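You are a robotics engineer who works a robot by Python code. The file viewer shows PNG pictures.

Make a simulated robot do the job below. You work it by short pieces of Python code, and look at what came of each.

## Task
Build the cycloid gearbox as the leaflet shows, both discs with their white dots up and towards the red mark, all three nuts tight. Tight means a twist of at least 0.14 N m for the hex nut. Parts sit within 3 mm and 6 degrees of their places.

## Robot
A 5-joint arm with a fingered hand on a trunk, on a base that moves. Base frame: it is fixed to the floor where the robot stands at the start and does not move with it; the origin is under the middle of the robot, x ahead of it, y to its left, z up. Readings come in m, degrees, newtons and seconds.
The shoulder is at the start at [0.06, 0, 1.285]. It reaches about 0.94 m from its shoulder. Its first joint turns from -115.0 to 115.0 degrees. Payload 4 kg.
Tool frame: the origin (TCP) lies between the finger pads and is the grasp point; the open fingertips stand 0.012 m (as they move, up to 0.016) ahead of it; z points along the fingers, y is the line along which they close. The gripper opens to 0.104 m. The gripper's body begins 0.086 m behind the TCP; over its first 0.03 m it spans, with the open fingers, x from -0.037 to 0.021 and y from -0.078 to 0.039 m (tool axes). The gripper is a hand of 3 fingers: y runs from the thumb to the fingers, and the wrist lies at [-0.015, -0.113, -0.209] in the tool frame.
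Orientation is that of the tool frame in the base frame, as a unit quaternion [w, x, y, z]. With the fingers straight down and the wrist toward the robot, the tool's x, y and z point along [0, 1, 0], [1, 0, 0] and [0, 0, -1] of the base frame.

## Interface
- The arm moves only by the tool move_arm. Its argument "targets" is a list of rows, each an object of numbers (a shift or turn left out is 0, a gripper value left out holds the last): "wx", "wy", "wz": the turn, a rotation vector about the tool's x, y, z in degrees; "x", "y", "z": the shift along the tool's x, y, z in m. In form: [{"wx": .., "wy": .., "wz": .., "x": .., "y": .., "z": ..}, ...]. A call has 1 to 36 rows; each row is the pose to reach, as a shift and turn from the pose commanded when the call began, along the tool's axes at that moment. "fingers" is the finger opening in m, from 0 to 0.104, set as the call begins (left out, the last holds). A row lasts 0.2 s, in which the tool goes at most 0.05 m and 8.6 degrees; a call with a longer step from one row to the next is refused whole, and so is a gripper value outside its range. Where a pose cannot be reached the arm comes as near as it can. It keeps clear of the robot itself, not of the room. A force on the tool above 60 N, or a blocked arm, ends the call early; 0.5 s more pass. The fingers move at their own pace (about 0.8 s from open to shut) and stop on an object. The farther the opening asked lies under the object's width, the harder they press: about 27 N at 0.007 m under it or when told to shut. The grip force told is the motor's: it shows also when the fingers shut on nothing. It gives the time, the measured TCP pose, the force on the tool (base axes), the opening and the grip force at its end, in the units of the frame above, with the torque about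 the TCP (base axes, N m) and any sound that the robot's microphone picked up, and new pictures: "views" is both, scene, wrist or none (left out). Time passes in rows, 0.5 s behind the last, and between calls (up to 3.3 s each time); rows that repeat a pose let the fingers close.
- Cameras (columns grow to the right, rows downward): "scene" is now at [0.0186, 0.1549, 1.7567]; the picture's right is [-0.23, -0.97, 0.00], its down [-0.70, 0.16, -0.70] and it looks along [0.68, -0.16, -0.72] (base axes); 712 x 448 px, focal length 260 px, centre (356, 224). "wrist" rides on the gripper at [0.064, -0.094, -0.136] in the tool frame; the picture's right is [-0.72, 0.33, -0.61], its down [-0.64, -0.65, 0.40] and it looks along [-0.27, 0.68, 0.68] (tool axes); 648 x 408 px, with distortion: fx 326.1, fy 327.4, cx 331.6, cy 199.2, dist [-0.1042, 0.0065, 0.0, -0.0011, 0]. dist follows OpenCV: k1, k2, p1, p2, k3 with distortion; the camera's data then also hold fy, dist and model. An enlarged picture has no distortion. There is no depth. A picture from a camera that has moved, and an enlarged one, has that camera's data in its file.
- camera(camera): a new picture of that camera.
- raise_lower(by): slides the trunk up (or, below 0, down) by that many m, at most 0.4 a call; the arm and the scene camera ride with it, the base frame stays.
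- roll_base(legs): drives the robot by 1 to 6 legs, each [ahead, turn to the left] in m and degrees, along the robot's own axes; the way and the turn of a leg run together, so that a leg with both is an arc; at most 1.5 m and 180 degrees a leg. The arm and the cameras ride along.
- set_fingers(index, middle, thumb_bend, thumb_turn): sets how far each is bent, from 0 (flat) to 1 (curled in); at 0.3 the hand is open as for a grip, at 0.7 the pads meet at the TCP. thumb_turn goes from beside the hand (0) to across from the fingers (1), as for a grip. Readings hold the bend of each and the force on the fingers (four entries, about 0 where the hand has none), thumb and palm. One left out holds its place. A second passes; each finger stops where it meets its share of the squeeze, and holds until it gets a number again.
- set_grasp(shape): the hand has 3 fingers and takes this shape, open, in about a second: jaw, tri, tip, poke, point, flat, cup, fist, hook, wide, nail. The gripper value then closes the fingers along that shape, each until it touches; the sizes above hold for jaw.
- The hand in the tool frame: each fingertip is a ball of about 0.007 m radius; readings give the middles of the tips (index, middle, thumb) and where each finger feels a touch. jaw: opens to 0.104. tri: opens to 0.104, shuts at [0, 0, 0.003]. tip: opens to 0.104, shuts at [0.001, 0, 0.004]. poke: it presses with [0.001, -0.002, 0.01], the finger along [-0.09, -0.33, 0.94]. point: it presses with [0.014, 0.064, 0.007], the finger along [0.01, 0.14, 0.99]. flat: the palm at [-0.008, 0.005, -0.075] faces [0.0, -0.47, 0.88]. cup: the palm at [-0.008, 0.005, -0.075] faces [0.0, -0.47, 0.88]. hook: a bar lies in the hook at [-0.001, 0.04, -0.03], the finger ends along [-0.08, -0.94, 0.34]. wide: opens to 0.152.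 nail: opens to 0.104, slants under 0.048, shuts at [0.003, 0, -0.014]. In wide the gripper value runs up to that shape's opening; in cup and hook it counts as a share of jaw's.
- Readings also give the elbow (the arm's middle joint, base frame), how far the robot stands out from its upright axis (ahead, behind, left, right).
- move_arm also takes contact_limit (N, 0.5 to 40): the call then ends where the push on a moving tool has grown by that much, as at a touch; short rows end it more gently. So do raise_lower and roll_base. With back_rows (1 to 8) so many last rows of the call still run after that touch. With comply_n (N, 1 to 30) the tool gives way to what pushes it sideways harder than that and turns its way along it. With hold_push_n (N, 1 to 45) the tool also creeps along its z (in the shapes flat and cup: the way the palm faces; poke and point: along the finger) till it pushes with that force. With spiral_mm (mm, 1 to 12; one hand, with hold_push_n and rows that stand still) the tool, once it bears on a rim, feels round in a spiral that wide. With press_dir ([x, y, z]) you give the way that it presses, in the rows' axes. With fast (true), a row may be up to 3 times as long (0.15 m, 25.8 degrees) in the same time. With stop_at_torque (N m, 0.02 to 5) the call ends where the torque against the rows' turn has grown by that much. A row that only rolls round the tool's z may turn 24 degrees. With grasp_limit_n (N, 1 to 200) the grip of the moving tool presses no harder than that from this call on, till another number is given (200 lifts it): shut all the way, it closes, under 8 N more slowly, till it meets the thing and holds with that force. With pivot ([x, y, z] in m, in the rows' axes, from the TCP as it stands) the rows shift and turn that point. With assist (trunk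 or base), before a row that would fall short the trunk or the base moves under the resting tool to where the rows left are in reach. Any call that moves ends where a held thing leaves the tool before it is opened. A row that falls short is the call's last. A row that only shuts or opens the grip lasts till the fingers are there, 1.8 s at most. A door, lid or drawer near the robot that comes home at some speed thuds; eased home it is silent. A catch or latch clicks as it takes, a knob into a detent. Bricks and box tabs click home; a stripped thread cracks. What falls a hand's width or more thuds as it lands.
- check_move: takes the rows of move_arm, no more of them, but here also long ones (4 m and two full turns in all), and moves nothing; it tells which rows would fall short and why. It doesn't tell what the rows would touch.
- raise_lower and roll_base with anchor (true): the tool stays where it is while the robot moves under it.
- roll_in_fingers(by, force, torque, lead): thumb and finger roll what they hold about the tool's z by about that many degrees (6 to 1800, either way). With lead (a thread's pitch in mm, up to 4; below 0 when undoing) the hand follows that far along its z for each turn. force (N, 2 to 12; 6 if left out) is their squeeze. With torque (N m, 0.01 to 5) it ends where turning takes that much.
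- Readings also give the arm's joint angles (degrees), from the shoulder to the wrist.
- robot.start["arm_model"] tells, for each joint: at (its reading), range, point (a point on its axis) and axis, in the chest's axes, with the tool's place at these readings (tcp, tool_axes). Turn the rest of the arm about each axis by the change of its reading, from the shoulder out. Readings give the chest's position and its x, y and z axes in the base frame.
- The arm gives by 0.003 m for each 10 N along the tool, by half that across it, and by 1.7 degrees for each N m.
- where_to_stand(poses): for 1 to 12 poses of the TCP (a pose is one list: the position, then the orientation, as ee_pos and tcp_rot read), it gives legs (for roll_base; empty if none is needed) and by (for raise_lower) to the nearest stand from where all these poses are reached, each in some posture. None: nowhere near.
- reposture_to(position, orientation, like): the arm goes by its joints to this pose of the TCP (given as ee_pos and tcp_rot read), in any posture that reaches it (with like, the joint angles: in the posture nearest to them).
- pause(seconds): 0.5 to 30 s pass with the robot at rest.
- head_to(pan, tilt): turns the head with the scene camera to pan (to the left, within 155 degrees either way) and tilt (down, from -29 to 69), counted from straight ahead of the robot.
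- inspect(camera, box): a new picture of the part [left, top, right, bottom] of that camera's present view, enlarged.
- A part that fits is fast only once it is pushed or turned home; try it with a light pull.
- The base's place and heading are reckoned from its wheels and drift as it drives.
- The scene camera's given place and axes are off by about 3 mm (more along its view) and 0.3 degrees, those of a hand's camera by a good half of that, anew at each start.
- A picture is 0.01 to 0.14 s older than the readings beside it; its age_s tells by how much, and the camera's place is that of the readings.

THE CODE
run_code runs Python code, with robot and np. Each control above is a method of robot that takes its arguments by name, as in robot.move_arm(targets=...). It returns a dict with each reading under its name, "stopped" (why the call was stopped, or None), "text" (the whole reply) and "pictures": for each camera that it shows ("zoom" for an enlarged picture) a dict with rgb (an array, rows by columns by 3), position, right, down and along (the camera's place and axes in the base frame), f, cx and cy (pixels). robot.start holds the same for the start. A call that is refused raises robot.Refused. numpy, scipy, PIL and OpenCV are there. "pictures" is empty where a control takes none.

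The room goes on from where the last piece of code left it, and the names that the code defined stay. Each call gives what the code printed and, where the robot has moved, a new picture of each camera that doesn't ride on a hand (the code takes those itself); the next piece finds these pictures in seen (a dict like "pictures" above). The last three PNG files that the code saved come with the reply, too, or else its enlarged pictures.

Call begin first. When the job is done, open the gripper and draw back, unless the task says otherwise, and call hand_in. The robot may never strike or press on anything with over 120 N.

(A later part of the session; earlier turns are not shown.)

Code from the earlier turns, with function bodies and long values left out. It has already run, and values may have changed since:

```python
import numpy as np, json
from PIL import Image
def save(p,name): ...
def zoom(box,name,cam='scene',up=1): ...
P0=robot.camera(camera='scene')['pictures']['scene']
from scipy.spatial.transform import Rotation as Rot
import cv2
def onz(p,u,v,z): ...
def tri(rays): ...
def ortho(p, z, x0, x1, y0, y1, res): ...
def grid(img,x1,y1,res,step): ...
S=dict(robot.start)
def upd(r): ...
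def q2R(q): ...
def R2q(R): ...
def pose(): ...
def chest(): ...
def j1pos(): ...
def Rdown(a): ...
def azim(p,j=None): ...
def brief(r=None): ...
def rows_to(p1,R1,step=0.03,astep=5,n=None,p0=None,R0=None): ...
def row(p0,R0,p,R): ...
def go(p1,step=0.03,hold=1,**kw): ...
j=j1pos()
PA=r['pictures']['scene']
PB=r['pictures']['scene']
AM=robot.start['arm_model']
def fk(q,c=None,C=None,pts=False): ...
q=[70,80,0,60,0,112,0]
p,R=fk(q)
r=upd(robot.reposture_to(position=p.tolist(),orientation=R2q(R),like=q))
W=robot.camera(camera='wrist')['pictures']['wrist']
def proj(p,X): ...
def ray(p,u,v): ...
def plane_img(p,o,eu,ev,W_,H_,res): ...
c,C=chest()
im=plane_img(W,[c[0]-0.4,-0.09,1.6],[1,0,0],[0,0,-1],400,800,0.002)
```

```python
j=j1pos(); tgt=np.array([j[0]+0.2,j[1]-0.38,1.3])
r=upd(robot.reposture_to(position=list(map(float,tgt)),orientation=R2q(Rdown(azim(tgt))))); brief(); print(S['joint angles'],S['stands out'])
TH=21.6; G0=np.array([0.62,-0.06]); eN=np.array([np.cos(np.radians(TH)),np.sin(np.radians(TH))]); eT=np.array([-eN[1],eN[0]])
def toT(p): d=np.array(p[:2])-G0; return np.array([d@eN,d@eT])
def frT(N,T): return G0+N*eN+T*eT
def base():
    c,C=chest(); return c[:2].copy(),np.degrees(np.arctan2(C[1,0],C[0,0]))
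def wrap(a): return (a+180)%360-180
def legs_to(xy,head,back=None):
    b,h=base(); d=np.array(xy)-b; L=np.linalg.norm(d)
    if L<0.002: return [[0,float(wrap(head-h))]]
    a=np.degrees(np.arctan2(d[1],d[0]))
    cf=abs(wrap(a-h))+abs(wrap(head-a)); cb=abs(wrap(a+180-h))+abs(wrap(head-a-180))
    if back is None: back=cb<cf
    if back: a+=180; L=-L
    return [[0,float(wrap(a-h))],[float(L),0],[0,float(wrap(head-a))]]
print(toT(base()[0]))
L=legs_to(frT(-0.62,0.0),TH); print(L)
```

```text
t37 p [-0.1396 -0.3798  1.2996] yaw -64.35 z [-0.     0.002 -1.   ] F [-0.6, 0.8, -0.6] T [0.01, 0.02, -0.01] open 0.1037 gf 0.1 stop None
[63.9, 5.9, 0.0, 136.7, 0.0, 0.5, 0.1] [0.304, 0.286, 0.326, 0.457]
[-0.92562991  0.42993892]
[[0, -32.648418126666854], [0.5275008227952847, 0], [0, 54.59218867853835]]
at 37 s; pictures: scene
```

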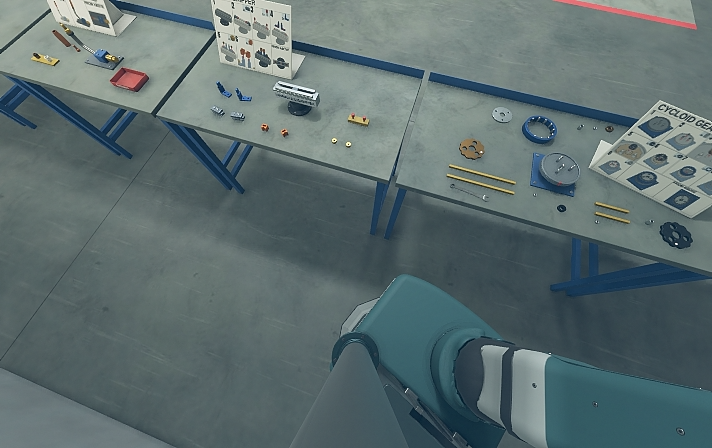

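```python
r=upd(robot.roll_base(legs=L)); print(r['text']); print(toT(base()[0]),base()[1])
r=upd(robot.head_to(pan=-10,tilt=55)); PS=r['pictures']['scene']
def timg(p,z,N0,N1,T0,T1,res,step=None):
    o=np.r_[frT(N1,T1),z]
    im=plane_img(p,o,np.r_[-eT,0],np.r_[-eN,0],int(round((T1-T0)/res)),int(round((N1-N0)/res)),res)
    return grid(im,N1,T1,res,step) if step else im
Image.fromarray(timg(PS,0.885,-0.35,0.5,-0.75,0.75,0.00125,0.1)).save('a.png')
```

```text
clock: 43.7
ee_pos: [0.4234, -0.5407, 1.3006]
tcp_rot: [-0.002, 0.914, 0.406, -0.001]
wrist_force: [0.4, 0.2, 0.5]
torque: [0.0, -0.02, 0.0]
opening: 0.1037
grasp_force: 0.0
shape: jaw
bend: [0.3, 0.3, 0.3, 0.97]
finger forces: [0.0, 0.0, 0.0, 0.1, 0.0, 0.0]
fingertips: [[0.0055, 0.0586, 0.0027], [-0.011, 0.0591, 0.0039], [-0.0005, -0.0591, 0.0017]]
joint angles: [63.9, 5.9, 0.0, 136.6, 0.0, 0.6, 0.1]
elbow: [0.1499, -0.3151, 1.7672]
trunk travel left (down, up): [-0.948, 0.042]
robot x, y, heading: [0.0392, -0.2904, 22.1]
stands out: [0.304, 0.286, 0.326, 0.457]
chest position: [0.0387, -0.287, 1.435]
chest axes: [[0.927, 0.375, 0.0], [-0.375, 0.927, 0.0], [0.0, 0.0, 1.0]]
head pan, tilt: [40.1, 68.7]
[-0.62404334  0.00293154] 22.02484593396929
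at 45 s; pictures: scene, a.png
```

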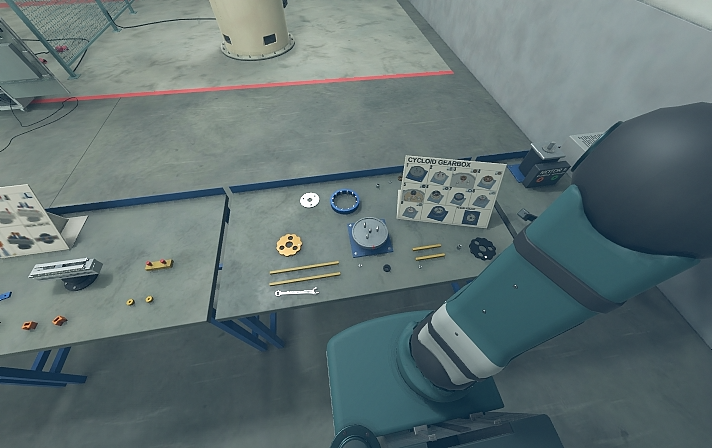

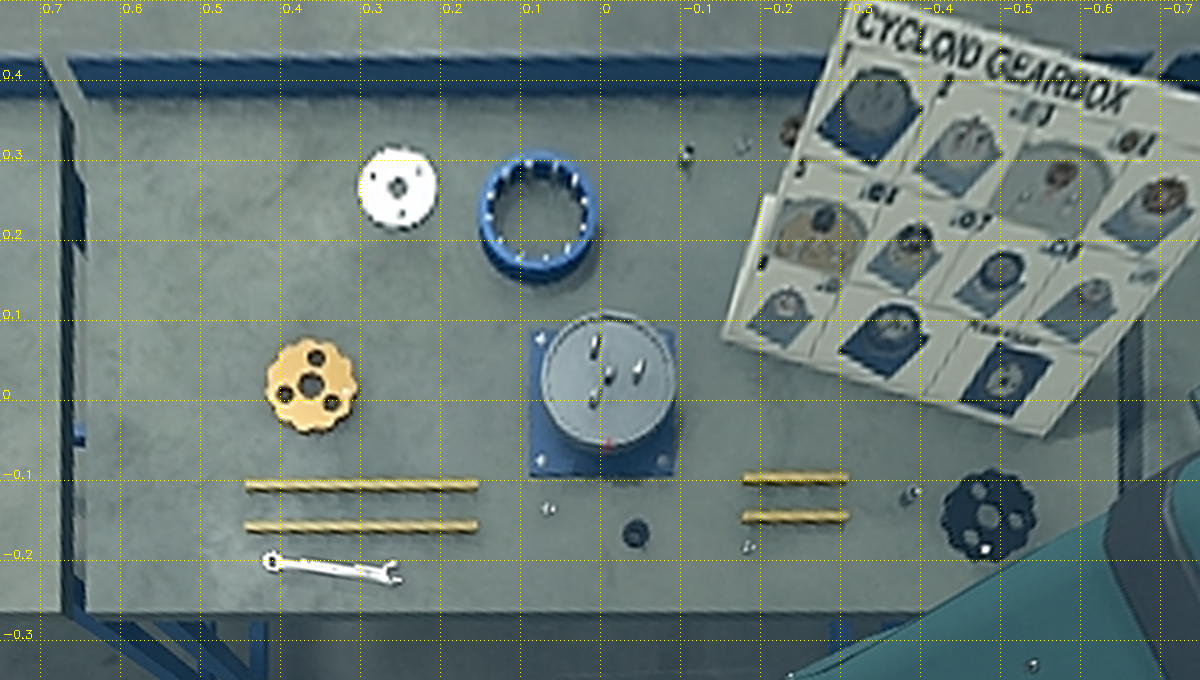

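```python
ZC=zoom([365,145,515,240],'a.png',up=1.5); ZD=zoom([335,205,410,275],'b.png',up=1.5)
```

```text
at 45 s; pictures: a.png, b.png
```

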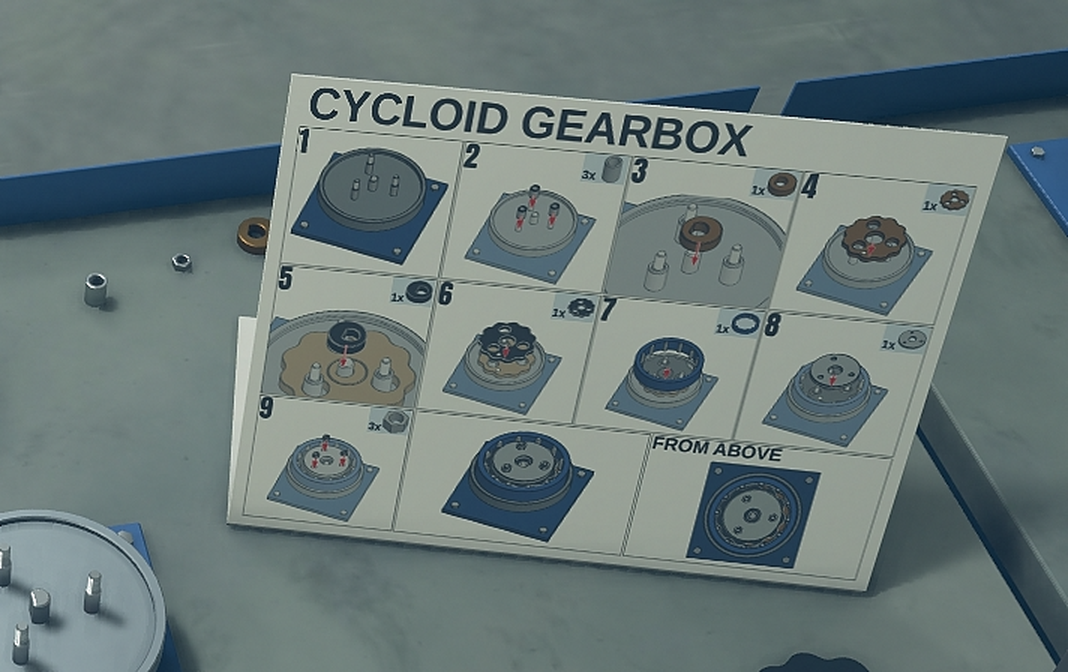

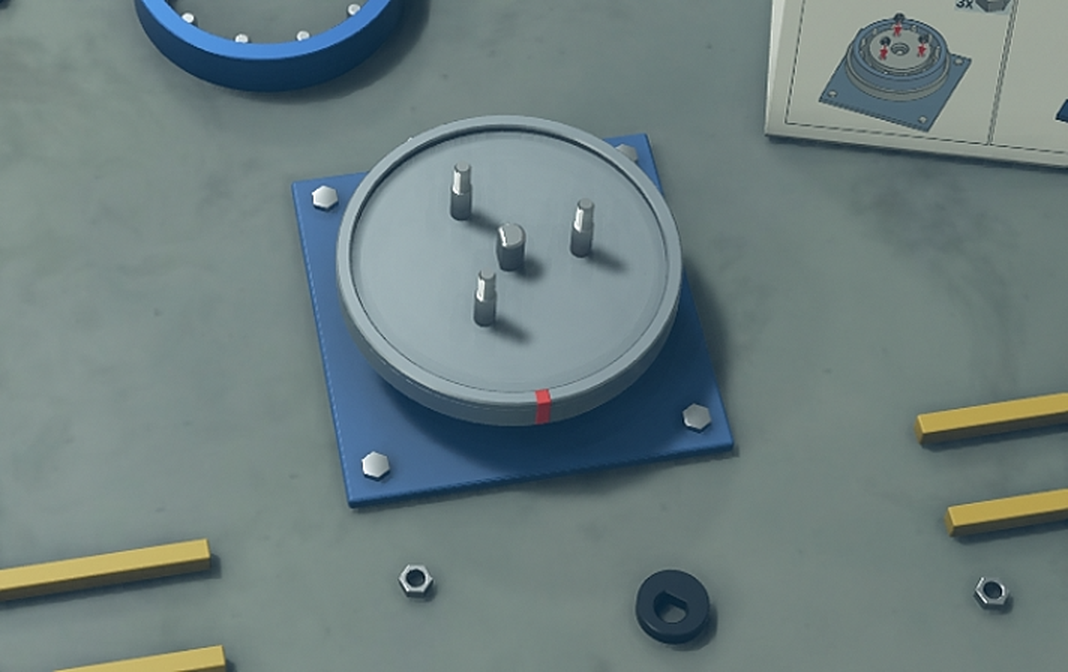

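```python
for k,a,b in [('tl',(292,73),(381,167)),('tr',(1007,137),(467,151.5)),('bl',(227,524),(389.5,233)),('br',(866,590),(469,213.5)),('rl',(238,318),(374.5,206.5))]:
    X,e=tri([ray(ZC,a[0]/1.5,a[1]/1.5),ray(P0,*b)]); print(k,toT(X).round(3),X[2].round(3),np.round(e,4))
def PT(N,T,z): return np.r_[frT(N,T),z]
r=go(PT(-0.15,0.0,1.3)); brief()
r=go(PT(0.12,0.0,1.25)); brief()
W=robot.camera(camera='wrist')['pictures']['wrist']; save(W,'a.png')
```

```text
tl [ 0.23  -0.198] 1.138 [0.0003 0.0003]
tr [ 0.114 -0.614] 1.128 [0.0009 0.0009]
bl [ 0.079 -0.15 ] 0.887 [0.0032 0.0032]
br [-0.037 -0.562] 0.875 [0.0037 0.0037]
rl [ 0.265 -0.208] 0.88 [0.0028 0.0028]
t47 p [ 0.4442 -0.3905  1.302 ] yaw -22.17 z [-0.005  0.004 -1.   ] F [-0.6, -1.1, 0.7] T [0.04, -0.01, -0.01] open 0.1037 gf 0.0 stop None
t51 p [ 0.7307 -0.0169  1.2487] yaw 20.11 z [-0.001 -0.002 -1.   ] F [0.5, 0.1, 1.1] T [0.0, 0.0, 0.0] open 0.1037 gf 0.2 stop None
at 51 s; pictures: scene, a.png
```

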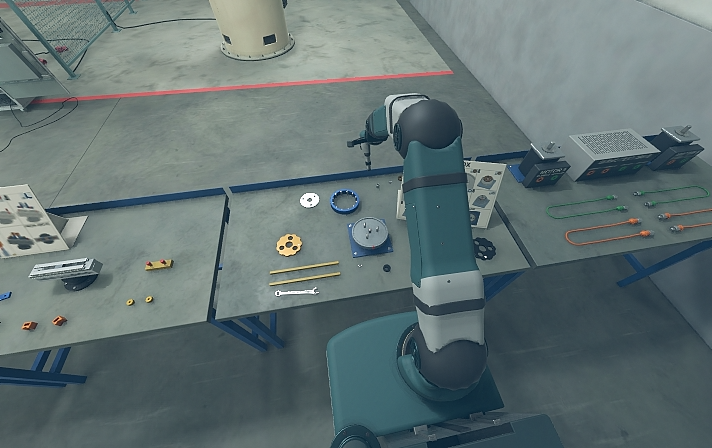

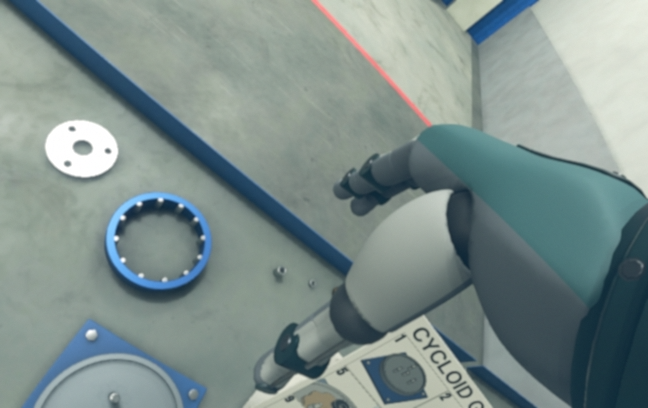

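```python
Image.fromarray(timg(PB,0.0,-0.7,0.5,-1.0,1.0,0.002,0.1)).save('b.png')
r=go(PT(-0.12,0.15,1.3)); brief()
r=upd(robot.roll_base(legs=[[0.22,0]])); brief(); print(toT(base()[0]),base()[1])
r=go(PT(0.0,0.4,1.3)); brief()
r=upd(robot.head_to(pan=-25,tilt=55)); PS=r['pictures']['scene']
Image.fromarray(timg(PS,0.885,-0.35,0.5,-0.75,0.75,0.00125,0.1)).save('a.png')
```

```text
Traceback (most recent call last):
  File "code17", line 1, in <module>
    Image.fromarray(timg(PB,0.0,-0.7,0.5,-1.0,1.0,0.002,0.1)).save('b.png')
                    ~~~~^^^^^^^^^^^^^^^^^^^^^^^^^^^^^^^^^^^^
  File "code14", line 6, in timg
    return grid(im,N1,T1,res,step) if step else im
           ~~~~^^^^^^^^^^^^^^^^^^^
  File "code8", line 15, in grid
    u=int(round((y1-y)/res)); img[::4,u]=(255,255,0); cv2.putText(img,'%.3g'%round(y,4),(u+2,12),0,0.4,(255,255,0),1); y-=step
                              ~~~^^^^^^^
IndexError: index 1000 is out of bounds for axis 1 with size 1000
at 51 s; pictures: none, as the robot has not moved
```

```python
def grid(img,x1,y1,res,step):
    img=img.copy();H,W=img.shape[:2]
    x=np.floor(x1/step)*step
    while (x1-x)/res<H-1:
        v=int(round((x1-x)/res)); img[v,::4]=(255,255,0); cv2.putText(img,'%.3g'%round(x,4),(2,v-2),0,0.4,(255,255,0),1); x-=step
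    y=np.floor(y1/step)*step
    while (y1-y)/res<W-1:
        u=int(round((y1-y)/res)); img[::4,u]=(255,255,0); cv2.putText(img,'%.3g'%round(y,4),(u+2,12),0,0.4,(255,255,0),1); y-=step
    return img
Image.fromarray(timg(PB,0.0,-0.7,0.5,-1.0,1.0,0.002,0.1)).save('b.png')
r=go(PT(-0.12,0.15,1.3)); brief()
r=upd(robot.roll_base(legs=[[0.22,0]])); brief(); print(toT(base()[0]),base()[1])
r=go(PT(0.0,0.4,1.3)); brief()
r=upd(robot.head_to(pan=-25,tilt=55)); PS=r['pictures']['scene']
Image.fromarray(timg(PS,0.885,-0.35,0.5,-0.75,0.75,0.00125,0.1)).save('a.png')
```

```text
t54 p [0.4565 0.0373 1.2978] yaw 38.15 z [ 0.004  0.    -1.   ] F [0.3, -0.2, -0.4] T [0.02, 0.01, 0.02] open 0.1037 gf 0.1 stop None
t56 p [0.6565 0.1161 1.2969] yaw 38.05 z [ 0.004 -0.002 -1.   ] F [-0.3, 0.7, -0.6] T [0.0, 0.02, 0.01] open 0.1037 gf 0.0 stop None
[-0.4090874   0.00472707] 21.839713065835355
t58 p [0.4734 0.311  1.2996] yaw 68.44 z [ 0.002  0.002 -1.   ] F [-0.5, -1.0, 0.1] T [0.03, -0.03, 0.02] open 0.1037 gf 0.0 stop None
at 59 s; pictures: scene, b.png, a.png
```

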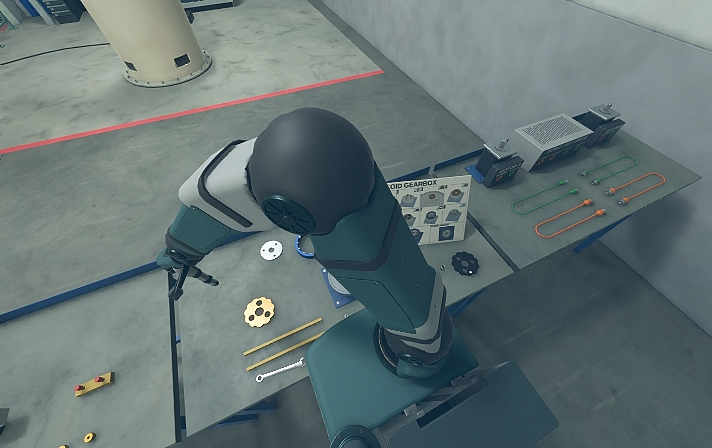

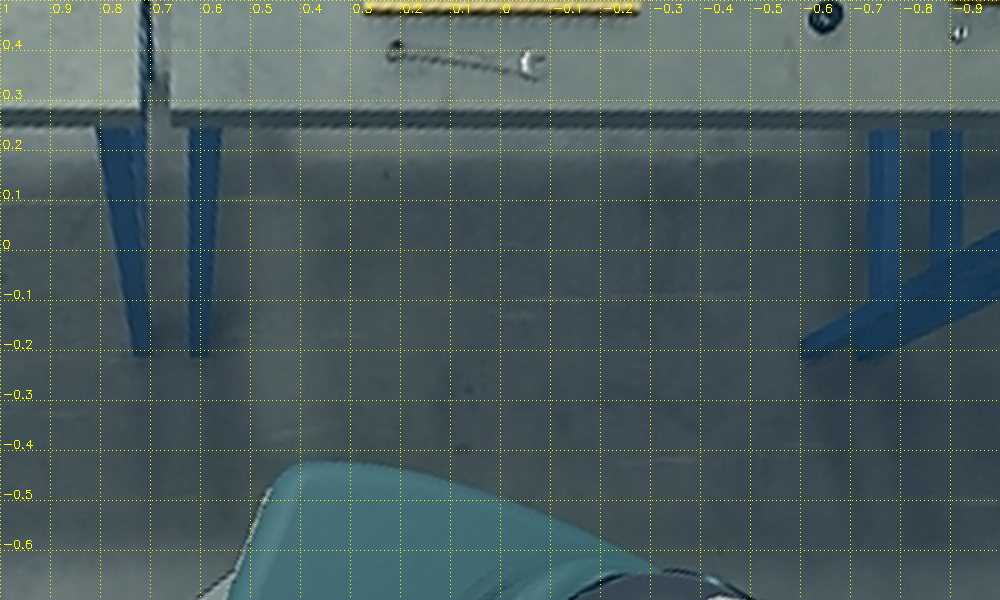

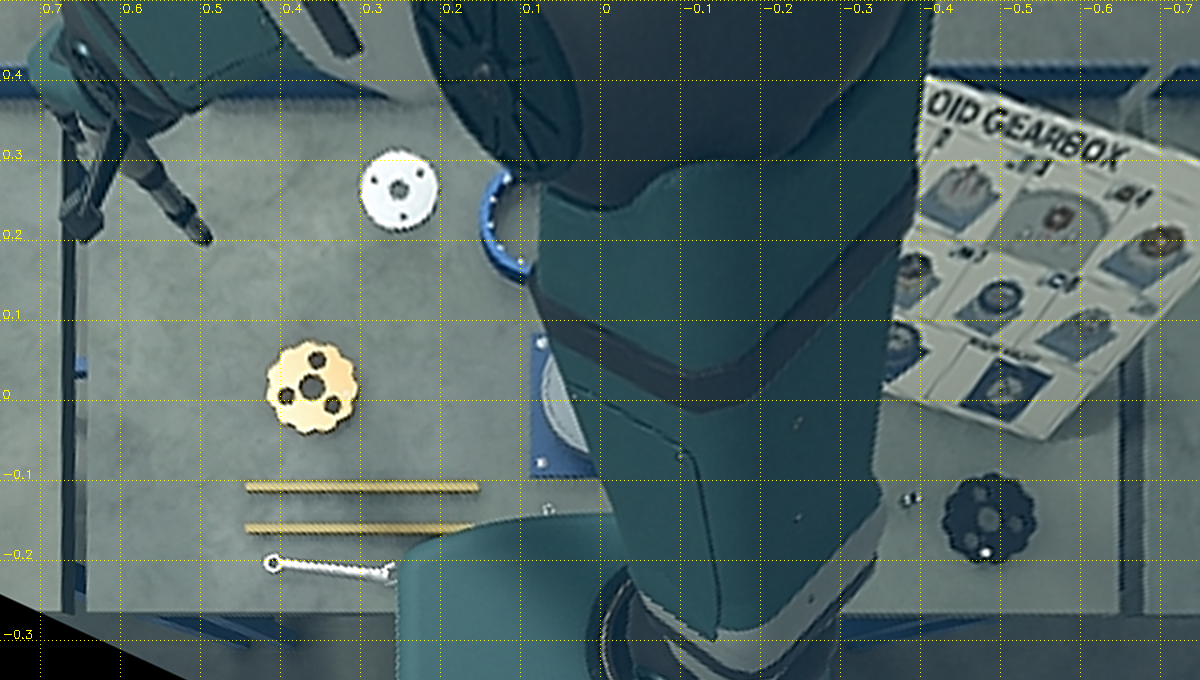

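```python
from scipy.optimize import least_squares
W=robot.camera(camera='wrist')['pictures']['wrist']
p,R=pose()
CAMp=R.T@(np.array(W['position'])-p); CAMR=R.T@np.stack([W['right'],W['down'],W['along']],1)
print(CAMp,CAMR)
def q7(x): return [x[0],x[1],0,x[2],0,x[3],x[4]]
LO=[-110,-16,4,-113,-170];HI=[110,153,145,113,170]
def solve_look(campos,target,pix=(200,200),x0=None):
    dcam=np.array([(pix[0]-331.6)/326,(pix[1]-199.2)/326,1]);dcam/=np.linalg.norm(dcam)
    def f(x):
        p,R=fk(q7(x)); c=p+R@CAMp; d=np.array(target)-c; d/=np.linalg.norm(d)
        return np.r_[(c-campos)*5,R@CAMR@dcam-d,x[4]*0.0003]
    q=S['joint angles']; x0=x0 or [q[0],q[1],q[3],q[5],q[6]]
    s=least_squares(f,np.clip(x0,np.array(LO)+1,np.array(HI)-1),bounds=(LO,HI)); q=q7(s.x); p,R=fk(q)
    return q,p,R,s.fun
q,p,R,e=solve_look(PT(0.26,-0.15,1.45),PT(0.28,-0.4,0.88))
print(np.round(q,1),toT(p),p[2],R.round(2),e.round(3)); print([ (toT(x).round(2),x[2].round(2)) for x in fk(q,pts=True)[2]])
```

```text
[ 0.06322413 -0.09441391 -0.13512488] [[-0.71830893 -0.64176342 -0.26861155]
 [ 0.32657076 -0.65206299  0.68425109]
 [-0.61435892  0.40365975  0.67799399]]
[ 12.8  75.3   0.   12.3   0.   83.8 -94.3] [ 0.33743572 -0.18615917] 1.3018988220118084 [[-0.96 -0.09  0.26]
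 [-0.23  0.79 -0.57]
 [-0.15 -0.6  -0.78]] [-0.006 -0.088  0.026 -0.026  0.246 -0.059 -0.028]
[(array([-0.35,  0.  ]), np.float64(1.33)), (array([-0.35,  0.  ]), np.float64(1.43)), (array([-0.02, -0.07]), np.float64(1.48)), (array([ 0.32, -0.15]), np.float64(1.54)), (array([ 0.33, -0.15]), np.float64(1.47))]
at 59 s; pictures: none, as the robot has not moved
```

```python
r=go(PT(0.15,0.0,1.32)); brief()
q=[33,72,0,18,0,75,0]
p,R,P=fk(q,pts=True); print(toT(p),p[2],[ (toT(x).round(2),x[2].round(2)) for x in P])
def goq(q1,n=None):
    q0=np.array(S['joint angles'],float); q1=np.array(q1,float); p0,R0=pose(); pf,Rf=fk(q0)
    n=n or int(max(1,np.ceil(np.abs(q1-q0).sum()/6)))
    rows=[]
    for k in range(1,n+1):
        p,R=fk(q0+(q1-q0)*k/n); rows.append(row(p0,R0,p+(p0-pf)*(1-k/n),R))
    if len(rows)>35:
        r=goq((q0+q1)/2)
        return r if r['stopped'] else goq(q1)
    return upd(robot.move_arm(targets=rows+[rows[-1]]))
print(min(fk(np.array(S['joint angles'])*(1-t)+t*np.array(q))[0][2] for t in np.linspace(0,1,20)))
if p[2]>1.24:
    r=goq(q); brief()
    W=robot.camera(camera='wrist')['pictures']['wrist']; save(W,'a.png')
```

```text
t63 p [ 0.7588 -0.0045  1.3196] yaw 19.54 z [ 0.002 -0.001 -1.   ] F [-0.8, 0.0, 0.5] T [0.0, -0.01, -0.02] open 0.1037 gf 0.0 stop None
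[ 0.25894843 -0.37019149] 1.3041629031820976 [(array([-0.35,  0.  ]), np.float64(1.33)), (array([-0.35,  0.  ]), np.float64(1.43)), (array([-0.07, -0.18]), np.float64(1.5)), (array([ 0.23, -0.37]), np.float64(1.54)), (array([ 0.24, -0.38]), np.float64(1.47))]
1.3041629031820976
t72 p [ 0.9981 -0.309   1.3053] yaw -11.38 z [-0.364  0.075 -0.928] F [0.1, 0.2, 0.2] T [-0.01, 0.02, 0.02] open 0.1037 gf 0.0 stop None
at 72 s; pictures: scene, a.png
```

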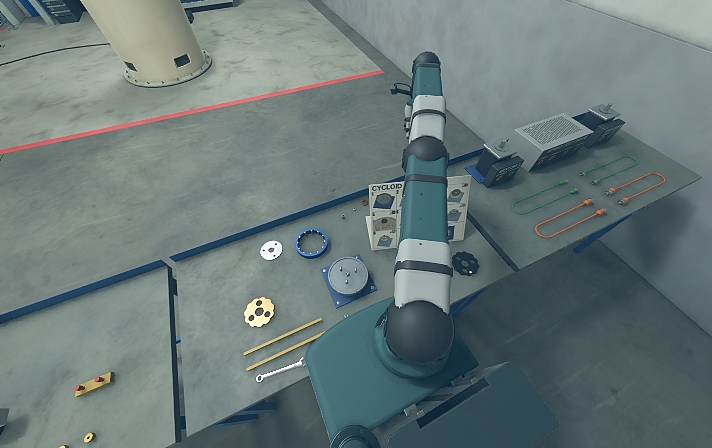

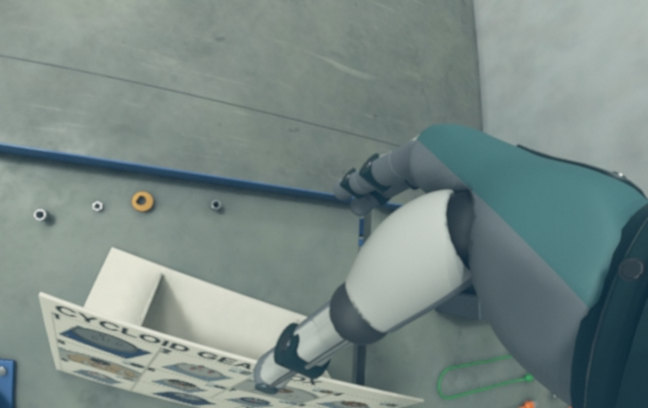

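```python
WB=W
Image.fromarray(timg(W,0.885,0.0,0.45,-0.7,0.0,0.0007,0.05)).save('a.png')
ZE=zoom([20,160,240,260],'b.png',cam='wrist',up=1.5); print({k:v for k,v in ZE.items() if k!='rgb'},ZE['rgb'].shape)
for k,uv in dict(s1=(40,215),nut=(97.5,206),cam=(143,201.5),s3=(216,205.5)).items(): print(k,toT(onz(W,*uv,0.895)).round(4))
print(toT(onz(W,39,292,1.138)),toT(onz(W,423,401,1.135)))
```

```text
{'position': array([ 0.974 , -0.24  ,  1.4661]), 'right': array([ 0.3786, -0.8104,  0.4471]), 'down': array([-0.8673, -0.4793, -0.1342]), 'along': array([ 0.3229, -0.337 , -0.8844]), 'f': 816.9, 'cx': 879.1, 'cy': 174.6, 'age_s': 0.078} (411, 648, 3)
s1 [ 0.2933 -0.1089]
nut [ 0.3158 -0.1843]
cam [ 0.3306 -0.2473]
s3 [ 0.338 -0.36 ]
[ 0.21782543 -0.1970743 ] [ 0.08649214 -0.60500124]
at 72 s; pictures: a.png, b.png
```

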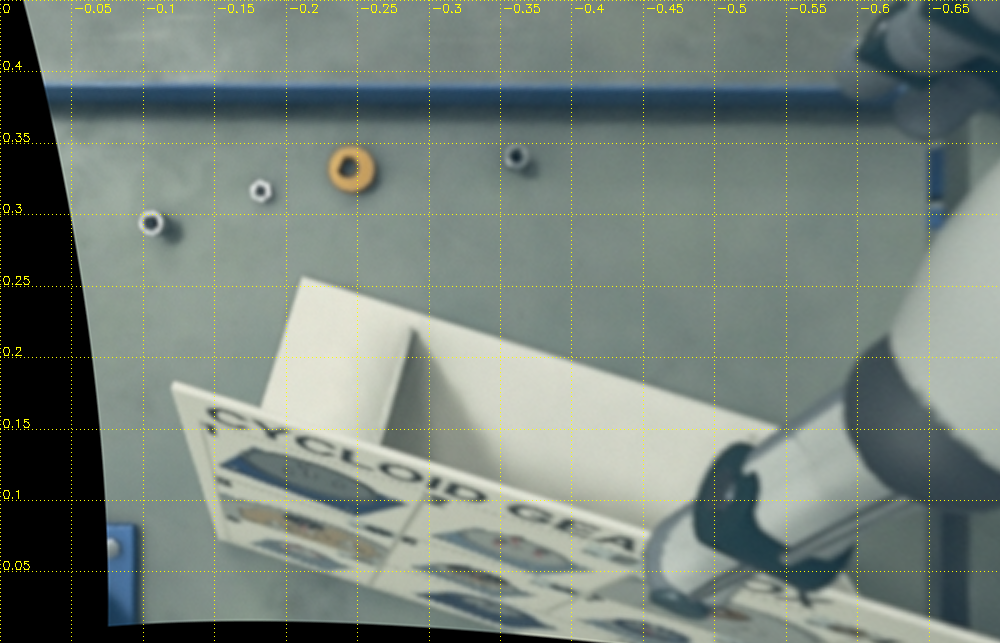

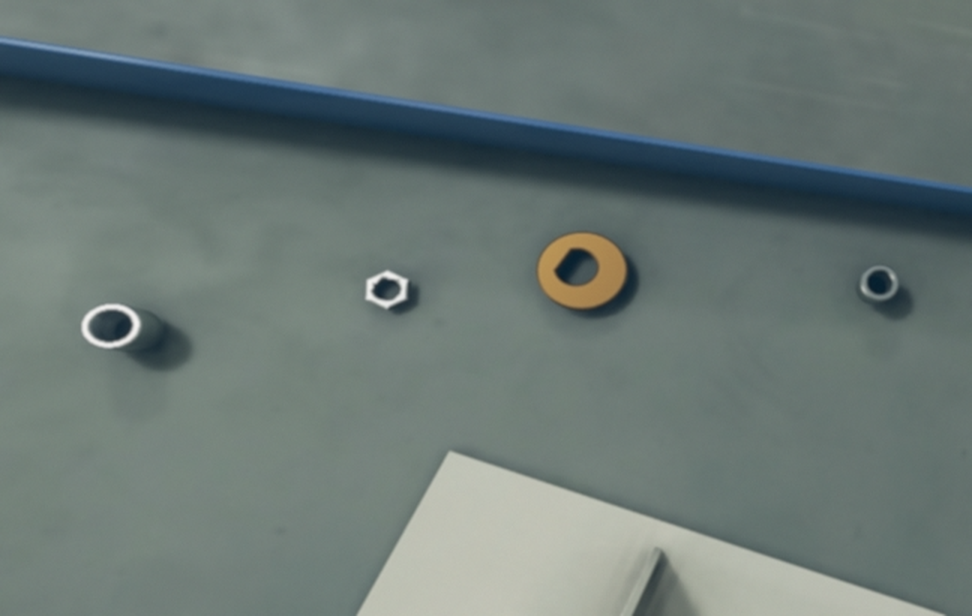

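```python
r=goq([5,60,0,40,0,50,0]); brief()
r=go(PT(0.1,0.0,1.25)); brief()
r=go(PT(0.0,0.0,1.2)); brief()
r=upd(robot.roll_base(legs=[[-0.14,0]])); print(toT(base()[0]),base()[1])
r=upd(robot.raise_lower(by=-0.12)); brief()
r=go(PT(0.0,-0.05,1.05),hold=3); brief()
def cam(): return robot.camera(camera='wrist')['pictures']['wrist']
def shot(X,half,camn='wrist',ref=None):
    ref=ref or robot.camera(camera=camn)['pictures'][camn]
    uv=proj(ref,X); H_,W_=ref['rgb'].shape[:2]
    d=(np.array(X)-ref['position'])@np.array(ref['along']); h=half*ref['f']/d; w=h*W_/H_
    w=min(w,W_/2);h=min(h,H_/2)
    u=np.clip(uv[0],w,W_-w); v=np.clip(uv[1],h,H_-h)
    return robot.inspect(camera=camn,box=[float(u-w),float(v-h),float(u+w),float(v+h)])['pictures']['zoom']
def show(p,name,up=1.5,pts=None,curves=None):
    im=np.asarray(p['rgb']).astype(np.uint8)
    im=cv2.resize(im,None,fx=up,fy=up,interpolation=cv2.INTER_CUBIC)
    if pts is not None:
        for u in np.atleast_2d(proj(p,np.array(pts))): cv2.drawMarker(im,(int(round(u[0]*up-.5)),int(round(u[1]*up-.5))),(255,0,0),cv2.MARKER_CROSS,9,1)
    for c in (curves or []):
        uv=proj(p,np.array(c))*up-.5
        cv2.polylines(im,[np.round(uv*16).astype(np.int32)],False,(255,0,0),1,cv2.LINE_AA,4)
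    Image.fromarray(im).save(name)
W=cam(); show(W,'a.png'); p,R=pose(); print(R.T@(W['position']-p))
Z=shot(PT(0,0,0.95),0.05); show(Z,'b.png')
```

```text
t76 p [1.0093 0.0493 1.3268] yaw 16.94 z [-0.117 -0.037 -0.992] F [-0.5, -0.7, 0.1] T [0.01, 0.02, -0.02] open 0.1037 gf 0.0 stop None
t79 p [ 0.7115 -0.0247  1.2483] yaw 18.96 z [ 0.  0. -1.] F [-0.3, -0.4, 0.9] T [0.0, 0.02, 0.01] open 0.1037 gf 0.0 stop None
t80 p [ 0.6506 -0.0471  1.2162] yaw 18.96 z [ 0.    -0.003 -1.   ] F [-0.4, 0.6, 0.7] T [-0.01, 0.01, 0.02] open 0.1037 gf 0.0 stop None
[-0.54943403  0.0039366 ] 21.83226343033392
t84 p [ 0.5228 -0.099   1.0975] yaw 18.96 z [-0.001 -0.002 -1.   ] F [0.1, 0.4, 0.3] T [-0.02, 0.01, 0.03] open 0.1037 gf 0.0 stop None
t86 p [ 0.6378 -0.1054  1.0482] yaw 13.56 z [ 0.002 -0.001 -1.   ] F [-1.0, 0.8, -0.4] T [-0.01, -0.03, -0.02] open 0.1037 gf 0.0 stop None
[ 0.06282131 -0.09315838 -0.13461415]
at 86 s; pictures: scene, a.png, b.png
```

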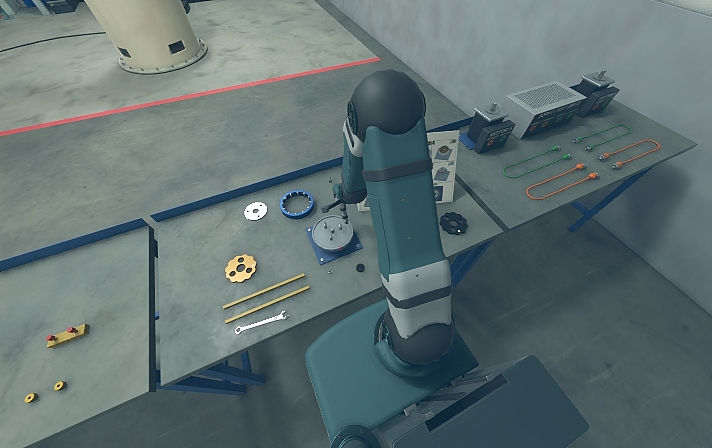

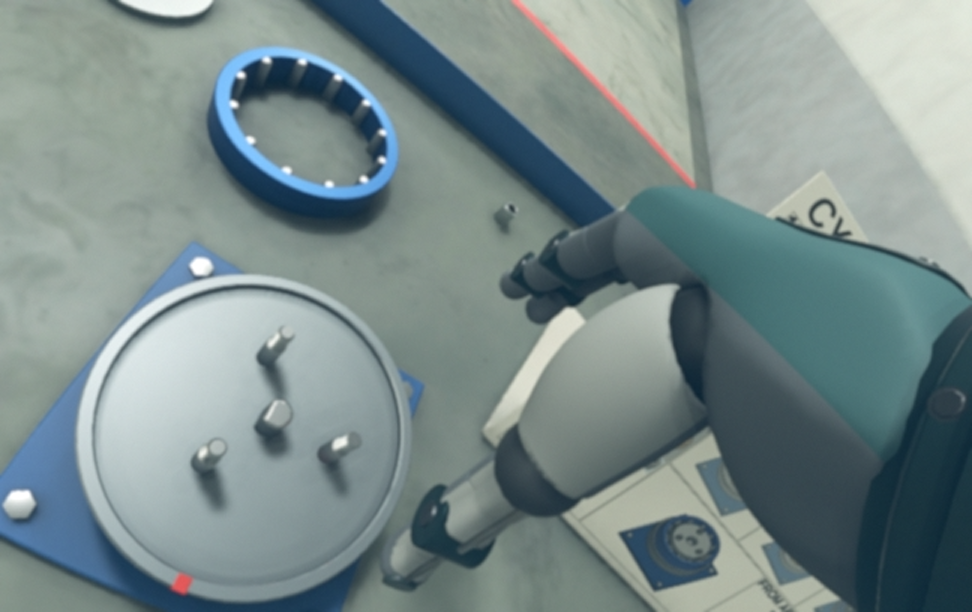

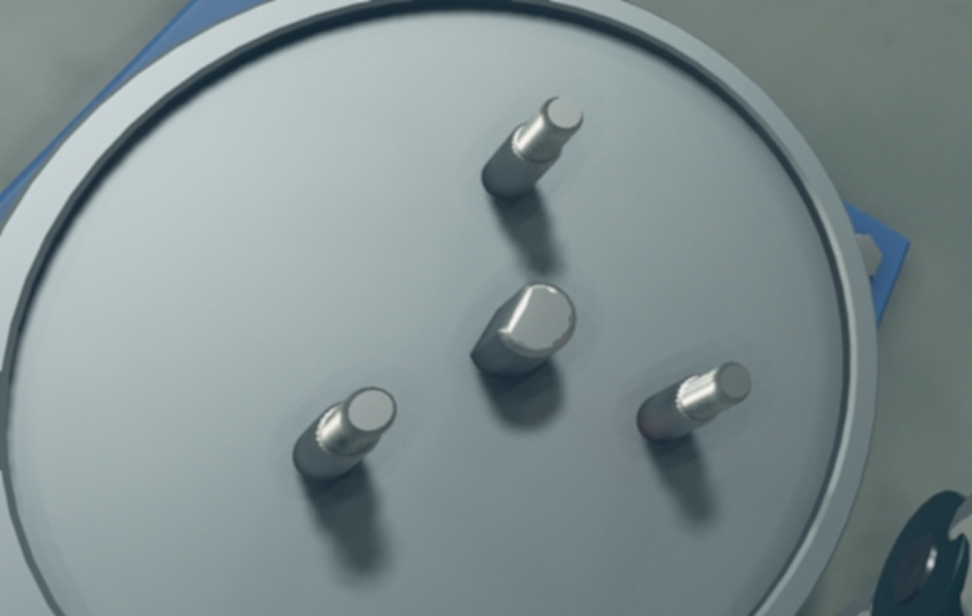

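```python
r=go(PT(0.0,0.1,1.1)); r=go(PT(0.02,0.30,1.03),hold=3); brief()
W=cam(); show(W,'a.png')
Z=shot(PT(0.02,0.36,0.89),0.065); show(Z,'b.png')
```

```text
t90 p [0.5262 0.2274 1.0274] yaw 50.23 z [-0.001  0.004 -1.   ] F [0.8, -0.2, 0.1] T [-0.01, -0.02, 0.0] open 0.1037 gf 0.0 stop None
at 90 s; pictures: scene, a.png, b.png
```

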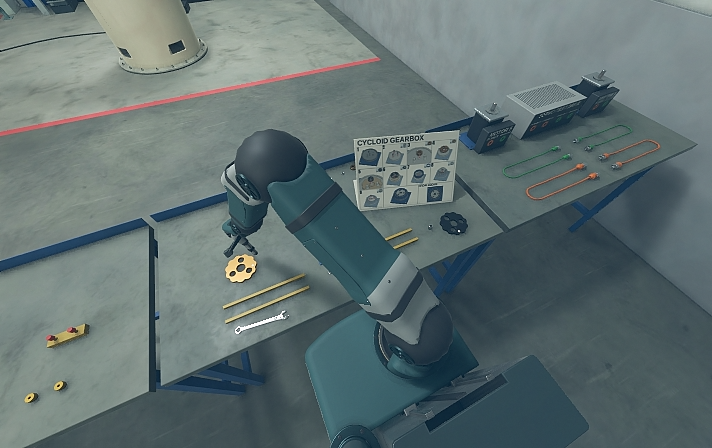

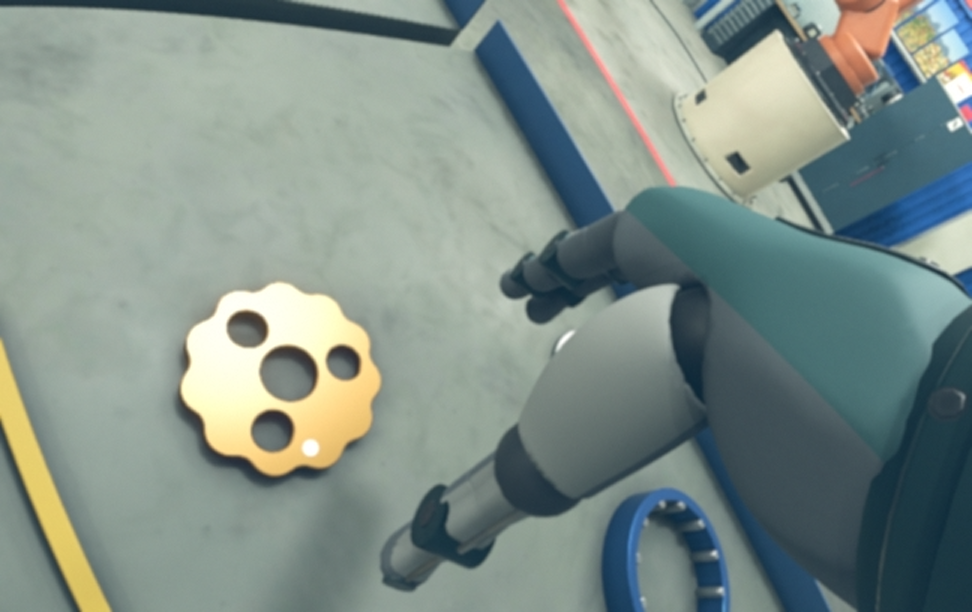

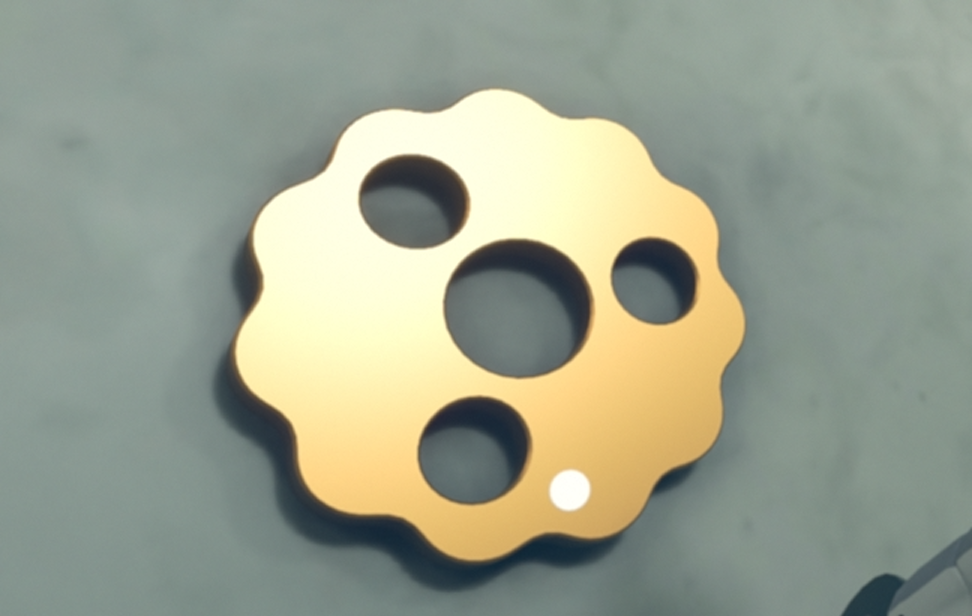

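```python
DO=onz(Z,518/1.5,308/1.5,0.889); print(toT(DO))
HANDPTS=np.array([[0.006,0.066,0.01],[-0.011,0.066,0.01],[0,-0.068,0.01],[0,0.074,-0.03],[0.064,-0.094,-0.136],[0.09,-0.094,-0.136],[-0.015,-0.113,-0.209]])
def solve_view(target,dist,pitch,roll,pix):
    dcam=np.array([(pix[0]-331.6)/326,(pix[1]-199.2)/326,1]);dcam/=np.linalg.norm(dcam)
    def f(x):
        q=q7([x[0],x[1],x[2],pitch-x[1]-x[2],roll]); p,R=fk(q)
        return p+R@CAMp+dist*R@CAMR@dcam-target
    s=least_squares(f,[-30,50,90],bounds=(LO[:3],HI[:3])); x=s.x
    q=q7([x[0],x[1],x[2],pitch-x[1]-x[2],roll]); p,R=fk(q)
    return q,np.linalg.norm(s.fun),(p+HANDPTS@R.T)[:,2].min()
plan=[(0.27,143,0,(200,250)),(0.34,143,0,(150,150)),(0.40,143,0,(230,300)),(0.3,165,0,(220,150)),(0.3,185,0,(200,200)),(0.3,180,45,(200,200)),(0.3,175,100,(220,180)),(0.3,175,160,(220,180)),(0.32,150,60,(200,250)),(0.32,150,-50,(200,250)),(0.3,175,-60,(230,200)),(0.3,175,-120,(200,200)),(0.3,185,-160,(200,200)),(0.3,160,0,(150,250)),(0.3,130,0,(200,270))]
Q=[]
for d,pi,ro,px in plan:
    q,e,zm=solve_view(DO,d,pi,ro,px); Q.append(q); print(np.round(q,0),round(e,4),round(zm,3))
qs=[S['joint angles']]+Q
for a,b in zip(qs,qs[1:]):
    zs=[]
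    for t in np.linspace(0,1,15):
        p,R=fk(np.array(a)*(1-t)+t*np.array(b)); zs.append((p+HANDPTS@R.T)[:,2].min())
    print(round(min(zs),3),end=' ')
```

```text
[0.01817107 0.35731567]
[-29.  50.   0. 102.   0.  -9.   0.] 0.0 0.989
[-21.  38.   0. 120.   0. -15.   0.] 0.0 1.026
[-36.  32.   0. 110.   0.   1.   0.] 0.0 1.108
[-25.  50.   0.  92.   0.  23.   0.] 0.0 0.981
[-27.  89.   0.  12.   0.  84.   0.] 0.0107 0.969
[-25.  57.   0.  75.   0.  48.  45.] 0.0 0.975
[-32.  46.   0. 101.   0.  29. 100.] 0.0 0.969
[-41.  48.   0.  96.   0.  32. 160.] 0.0 0.97
[-24.  43.   0. 117.   0.  -9.  60.] 0.0 0.98
[-38.  45.   0.  96.   0.   8. -50.] 0.0 1.023
[-35.  70.   0.  47.   0.  58. -60.] 0.0 0.981
[ -44.   61.    0.   66.    0.   48. -120.] 0.0 0.976
[ -44.   60.    0.   69.    0.   56. -160.] 0.0 0.978
[-27.  57.   0.  74.   0.  29.   0.] 0.0 1.003
[-30.  45.   0. 117.   0. -32.   0.] 0.0 0.998
0.989 0.989 1.026 0.981 0.965 0.968 0.969 0.969 0.963 0.98 0.981 0.976 0.976 0.977 0.996
at 90 s; pictures: none, as the robot has not moved
```

```python
CAL=[]
for i,q in enumerate(Q):
    r=goq(q)
    if r['stopped']: print('stopped',r['stopped']); break
    upd(robot.pause(seconds=0.7))
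    W=cam(); Z=shot(DO,0.06,ref=W); p,R=pose()
    CAL.append(dict(Z=Z,W=W,p=p,R=R,q=S['joint angles']))
    pf,Rf=fk(S['joint angles'])
    print(i,np.round(np.array(S['joint angles'])-q,1),(R.T@(W['position']-p)*1000).round(1),((p-pf)*1000).round(1),np.degrees(Rot.from_matrix(CAMR.T@R.T@np.stack([W['right'],W['down'],W['along']],1)).as_rotvec()).round(2))
def sheet(ims,name,cols=4,sc=0.5):
    ims=[cv2.resize(np.asarray(i).astype(np.uint8),None,fx=sc,fy=sc,interpolation=cv2.INTER_AREA if sc<1 else cv2.INTER_CUBIC) for i in ims]
    h=max(i.shape[0] for i in ims);w=max(i.shape[1] for i in ims); n=(len(ims)+cols-1)//cols
    o=np.zeros((n*h,cols*w,3),np.uint8)
    for k,i in enumerate(ims): o[k//cols*h:k//cols*h+i.shape[0],k%cols*w:k%cols*w+i.shape[1]]=i
    Image.fromarray(o).save(name)
sheet([c['Z']['rgb'] for c in CAL],'a.png',sc=0.45)
```

```text
0 [ 0.  -0.1  0.   0.   0.  -0.   0.2] [  62.5  -94.  -135.2] [0.4 0.6 0.3] [0.1  0.03 0.14]
1 [ 0.2  0.1  0.   0.   0.  -0.4 -0.3] [  63.6  -92.5 -134.6] [-1.1 -0.9  0.2] [ 0.13 -0.06  0.02]
2 [-0.1  0.5  0.  -0.8  0.   0.5 -0.1] [  62.7  -94.5 -133.8] [0.1 0.4 0.9] [-0.04  0.01  0.03]
3 [ 0.  -0.4  0.   0.8  0.  -0.6  0. ] [  63.6  -94.  -136.5] [-0.8  0.5 -0.6] [-0.17 -0.    0.07]
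4 [ 0.1 -1.3  0.   2.6  0.  -1.2 -0.1] [  64.2  -92.8 -135.2] [1.1 1.5 0.4] [-0.09 -0.03 -0.02]
5 [ 0.1  0.4  0.  -0.4  0.   0.4 -0.2] [  63.9  -93.2 -135.5] [-0.6  0.5  0.8] [0.1  0.03 0.06]
6 [ 0.1 -0.   0.  -0.   0.  -0.2 -0.3] [  63.6  -92.3 -136.1] [-0.2  0.6  0.2] [-0.17 -0.09  0.1 ]
7 [-0.  -0.1  0.   0.3  0.  -0.1  0.4] [  65.   -93.5 -136.4] [-0.9  1.4  0.2] [-0.02 -0.06  0.13]
8 [ 0.1  0.2  0.  -0.3  0.   0.1  0.2] [  63.4  -94.6 -135. ] [ 0.4 -1.3 -0.5] [ 0.03  0.02 -0.02]
9 [-0.2 -0.2  0.   0.4  0.  -0.3 -0.4] [  64.3  -94.4 -134.6] [-0.8  0.6 -0.8] [-0.07 -0.07  0.16]
10 [ 0.1 -0.2  0.   0.5  0.  -0.3 -0.2] [  63.7  -94.  -136.5] [ 0.3  1.2 -0.7] [ 0.01 -0.03  0.25]
11 [ 0.  -0.3  0.   0.3  0.   0.2  0. ] [  64.8  -94.2 -135. ] [-1.8  0.4 -0.2] [-0.07 -0.03  0.04]
12 [ 0.2  0.1  0.  -0.1  0.  -0.2 -0.1] [  65.1  -95.  -136.8] [-0.5  0.9 -0.6] [-0.02 -0.12  0.12]
13 [ 0.1  0.3  0.  -0.4  0.   0.3 -0.2] [  64.3  -94.2 -134.6] [-0.3  0.3  0.7] [-0.06  0.04  0.04]
14 [-0.1 -0.   0.   0.1  0.  -0.2  0.4] [  64.2  -92.9 -133.8] [-1.  -0.6  0.2] [ 0.05 -0.01 -0.12]
at 168 s; pictures: scene, a.png
```

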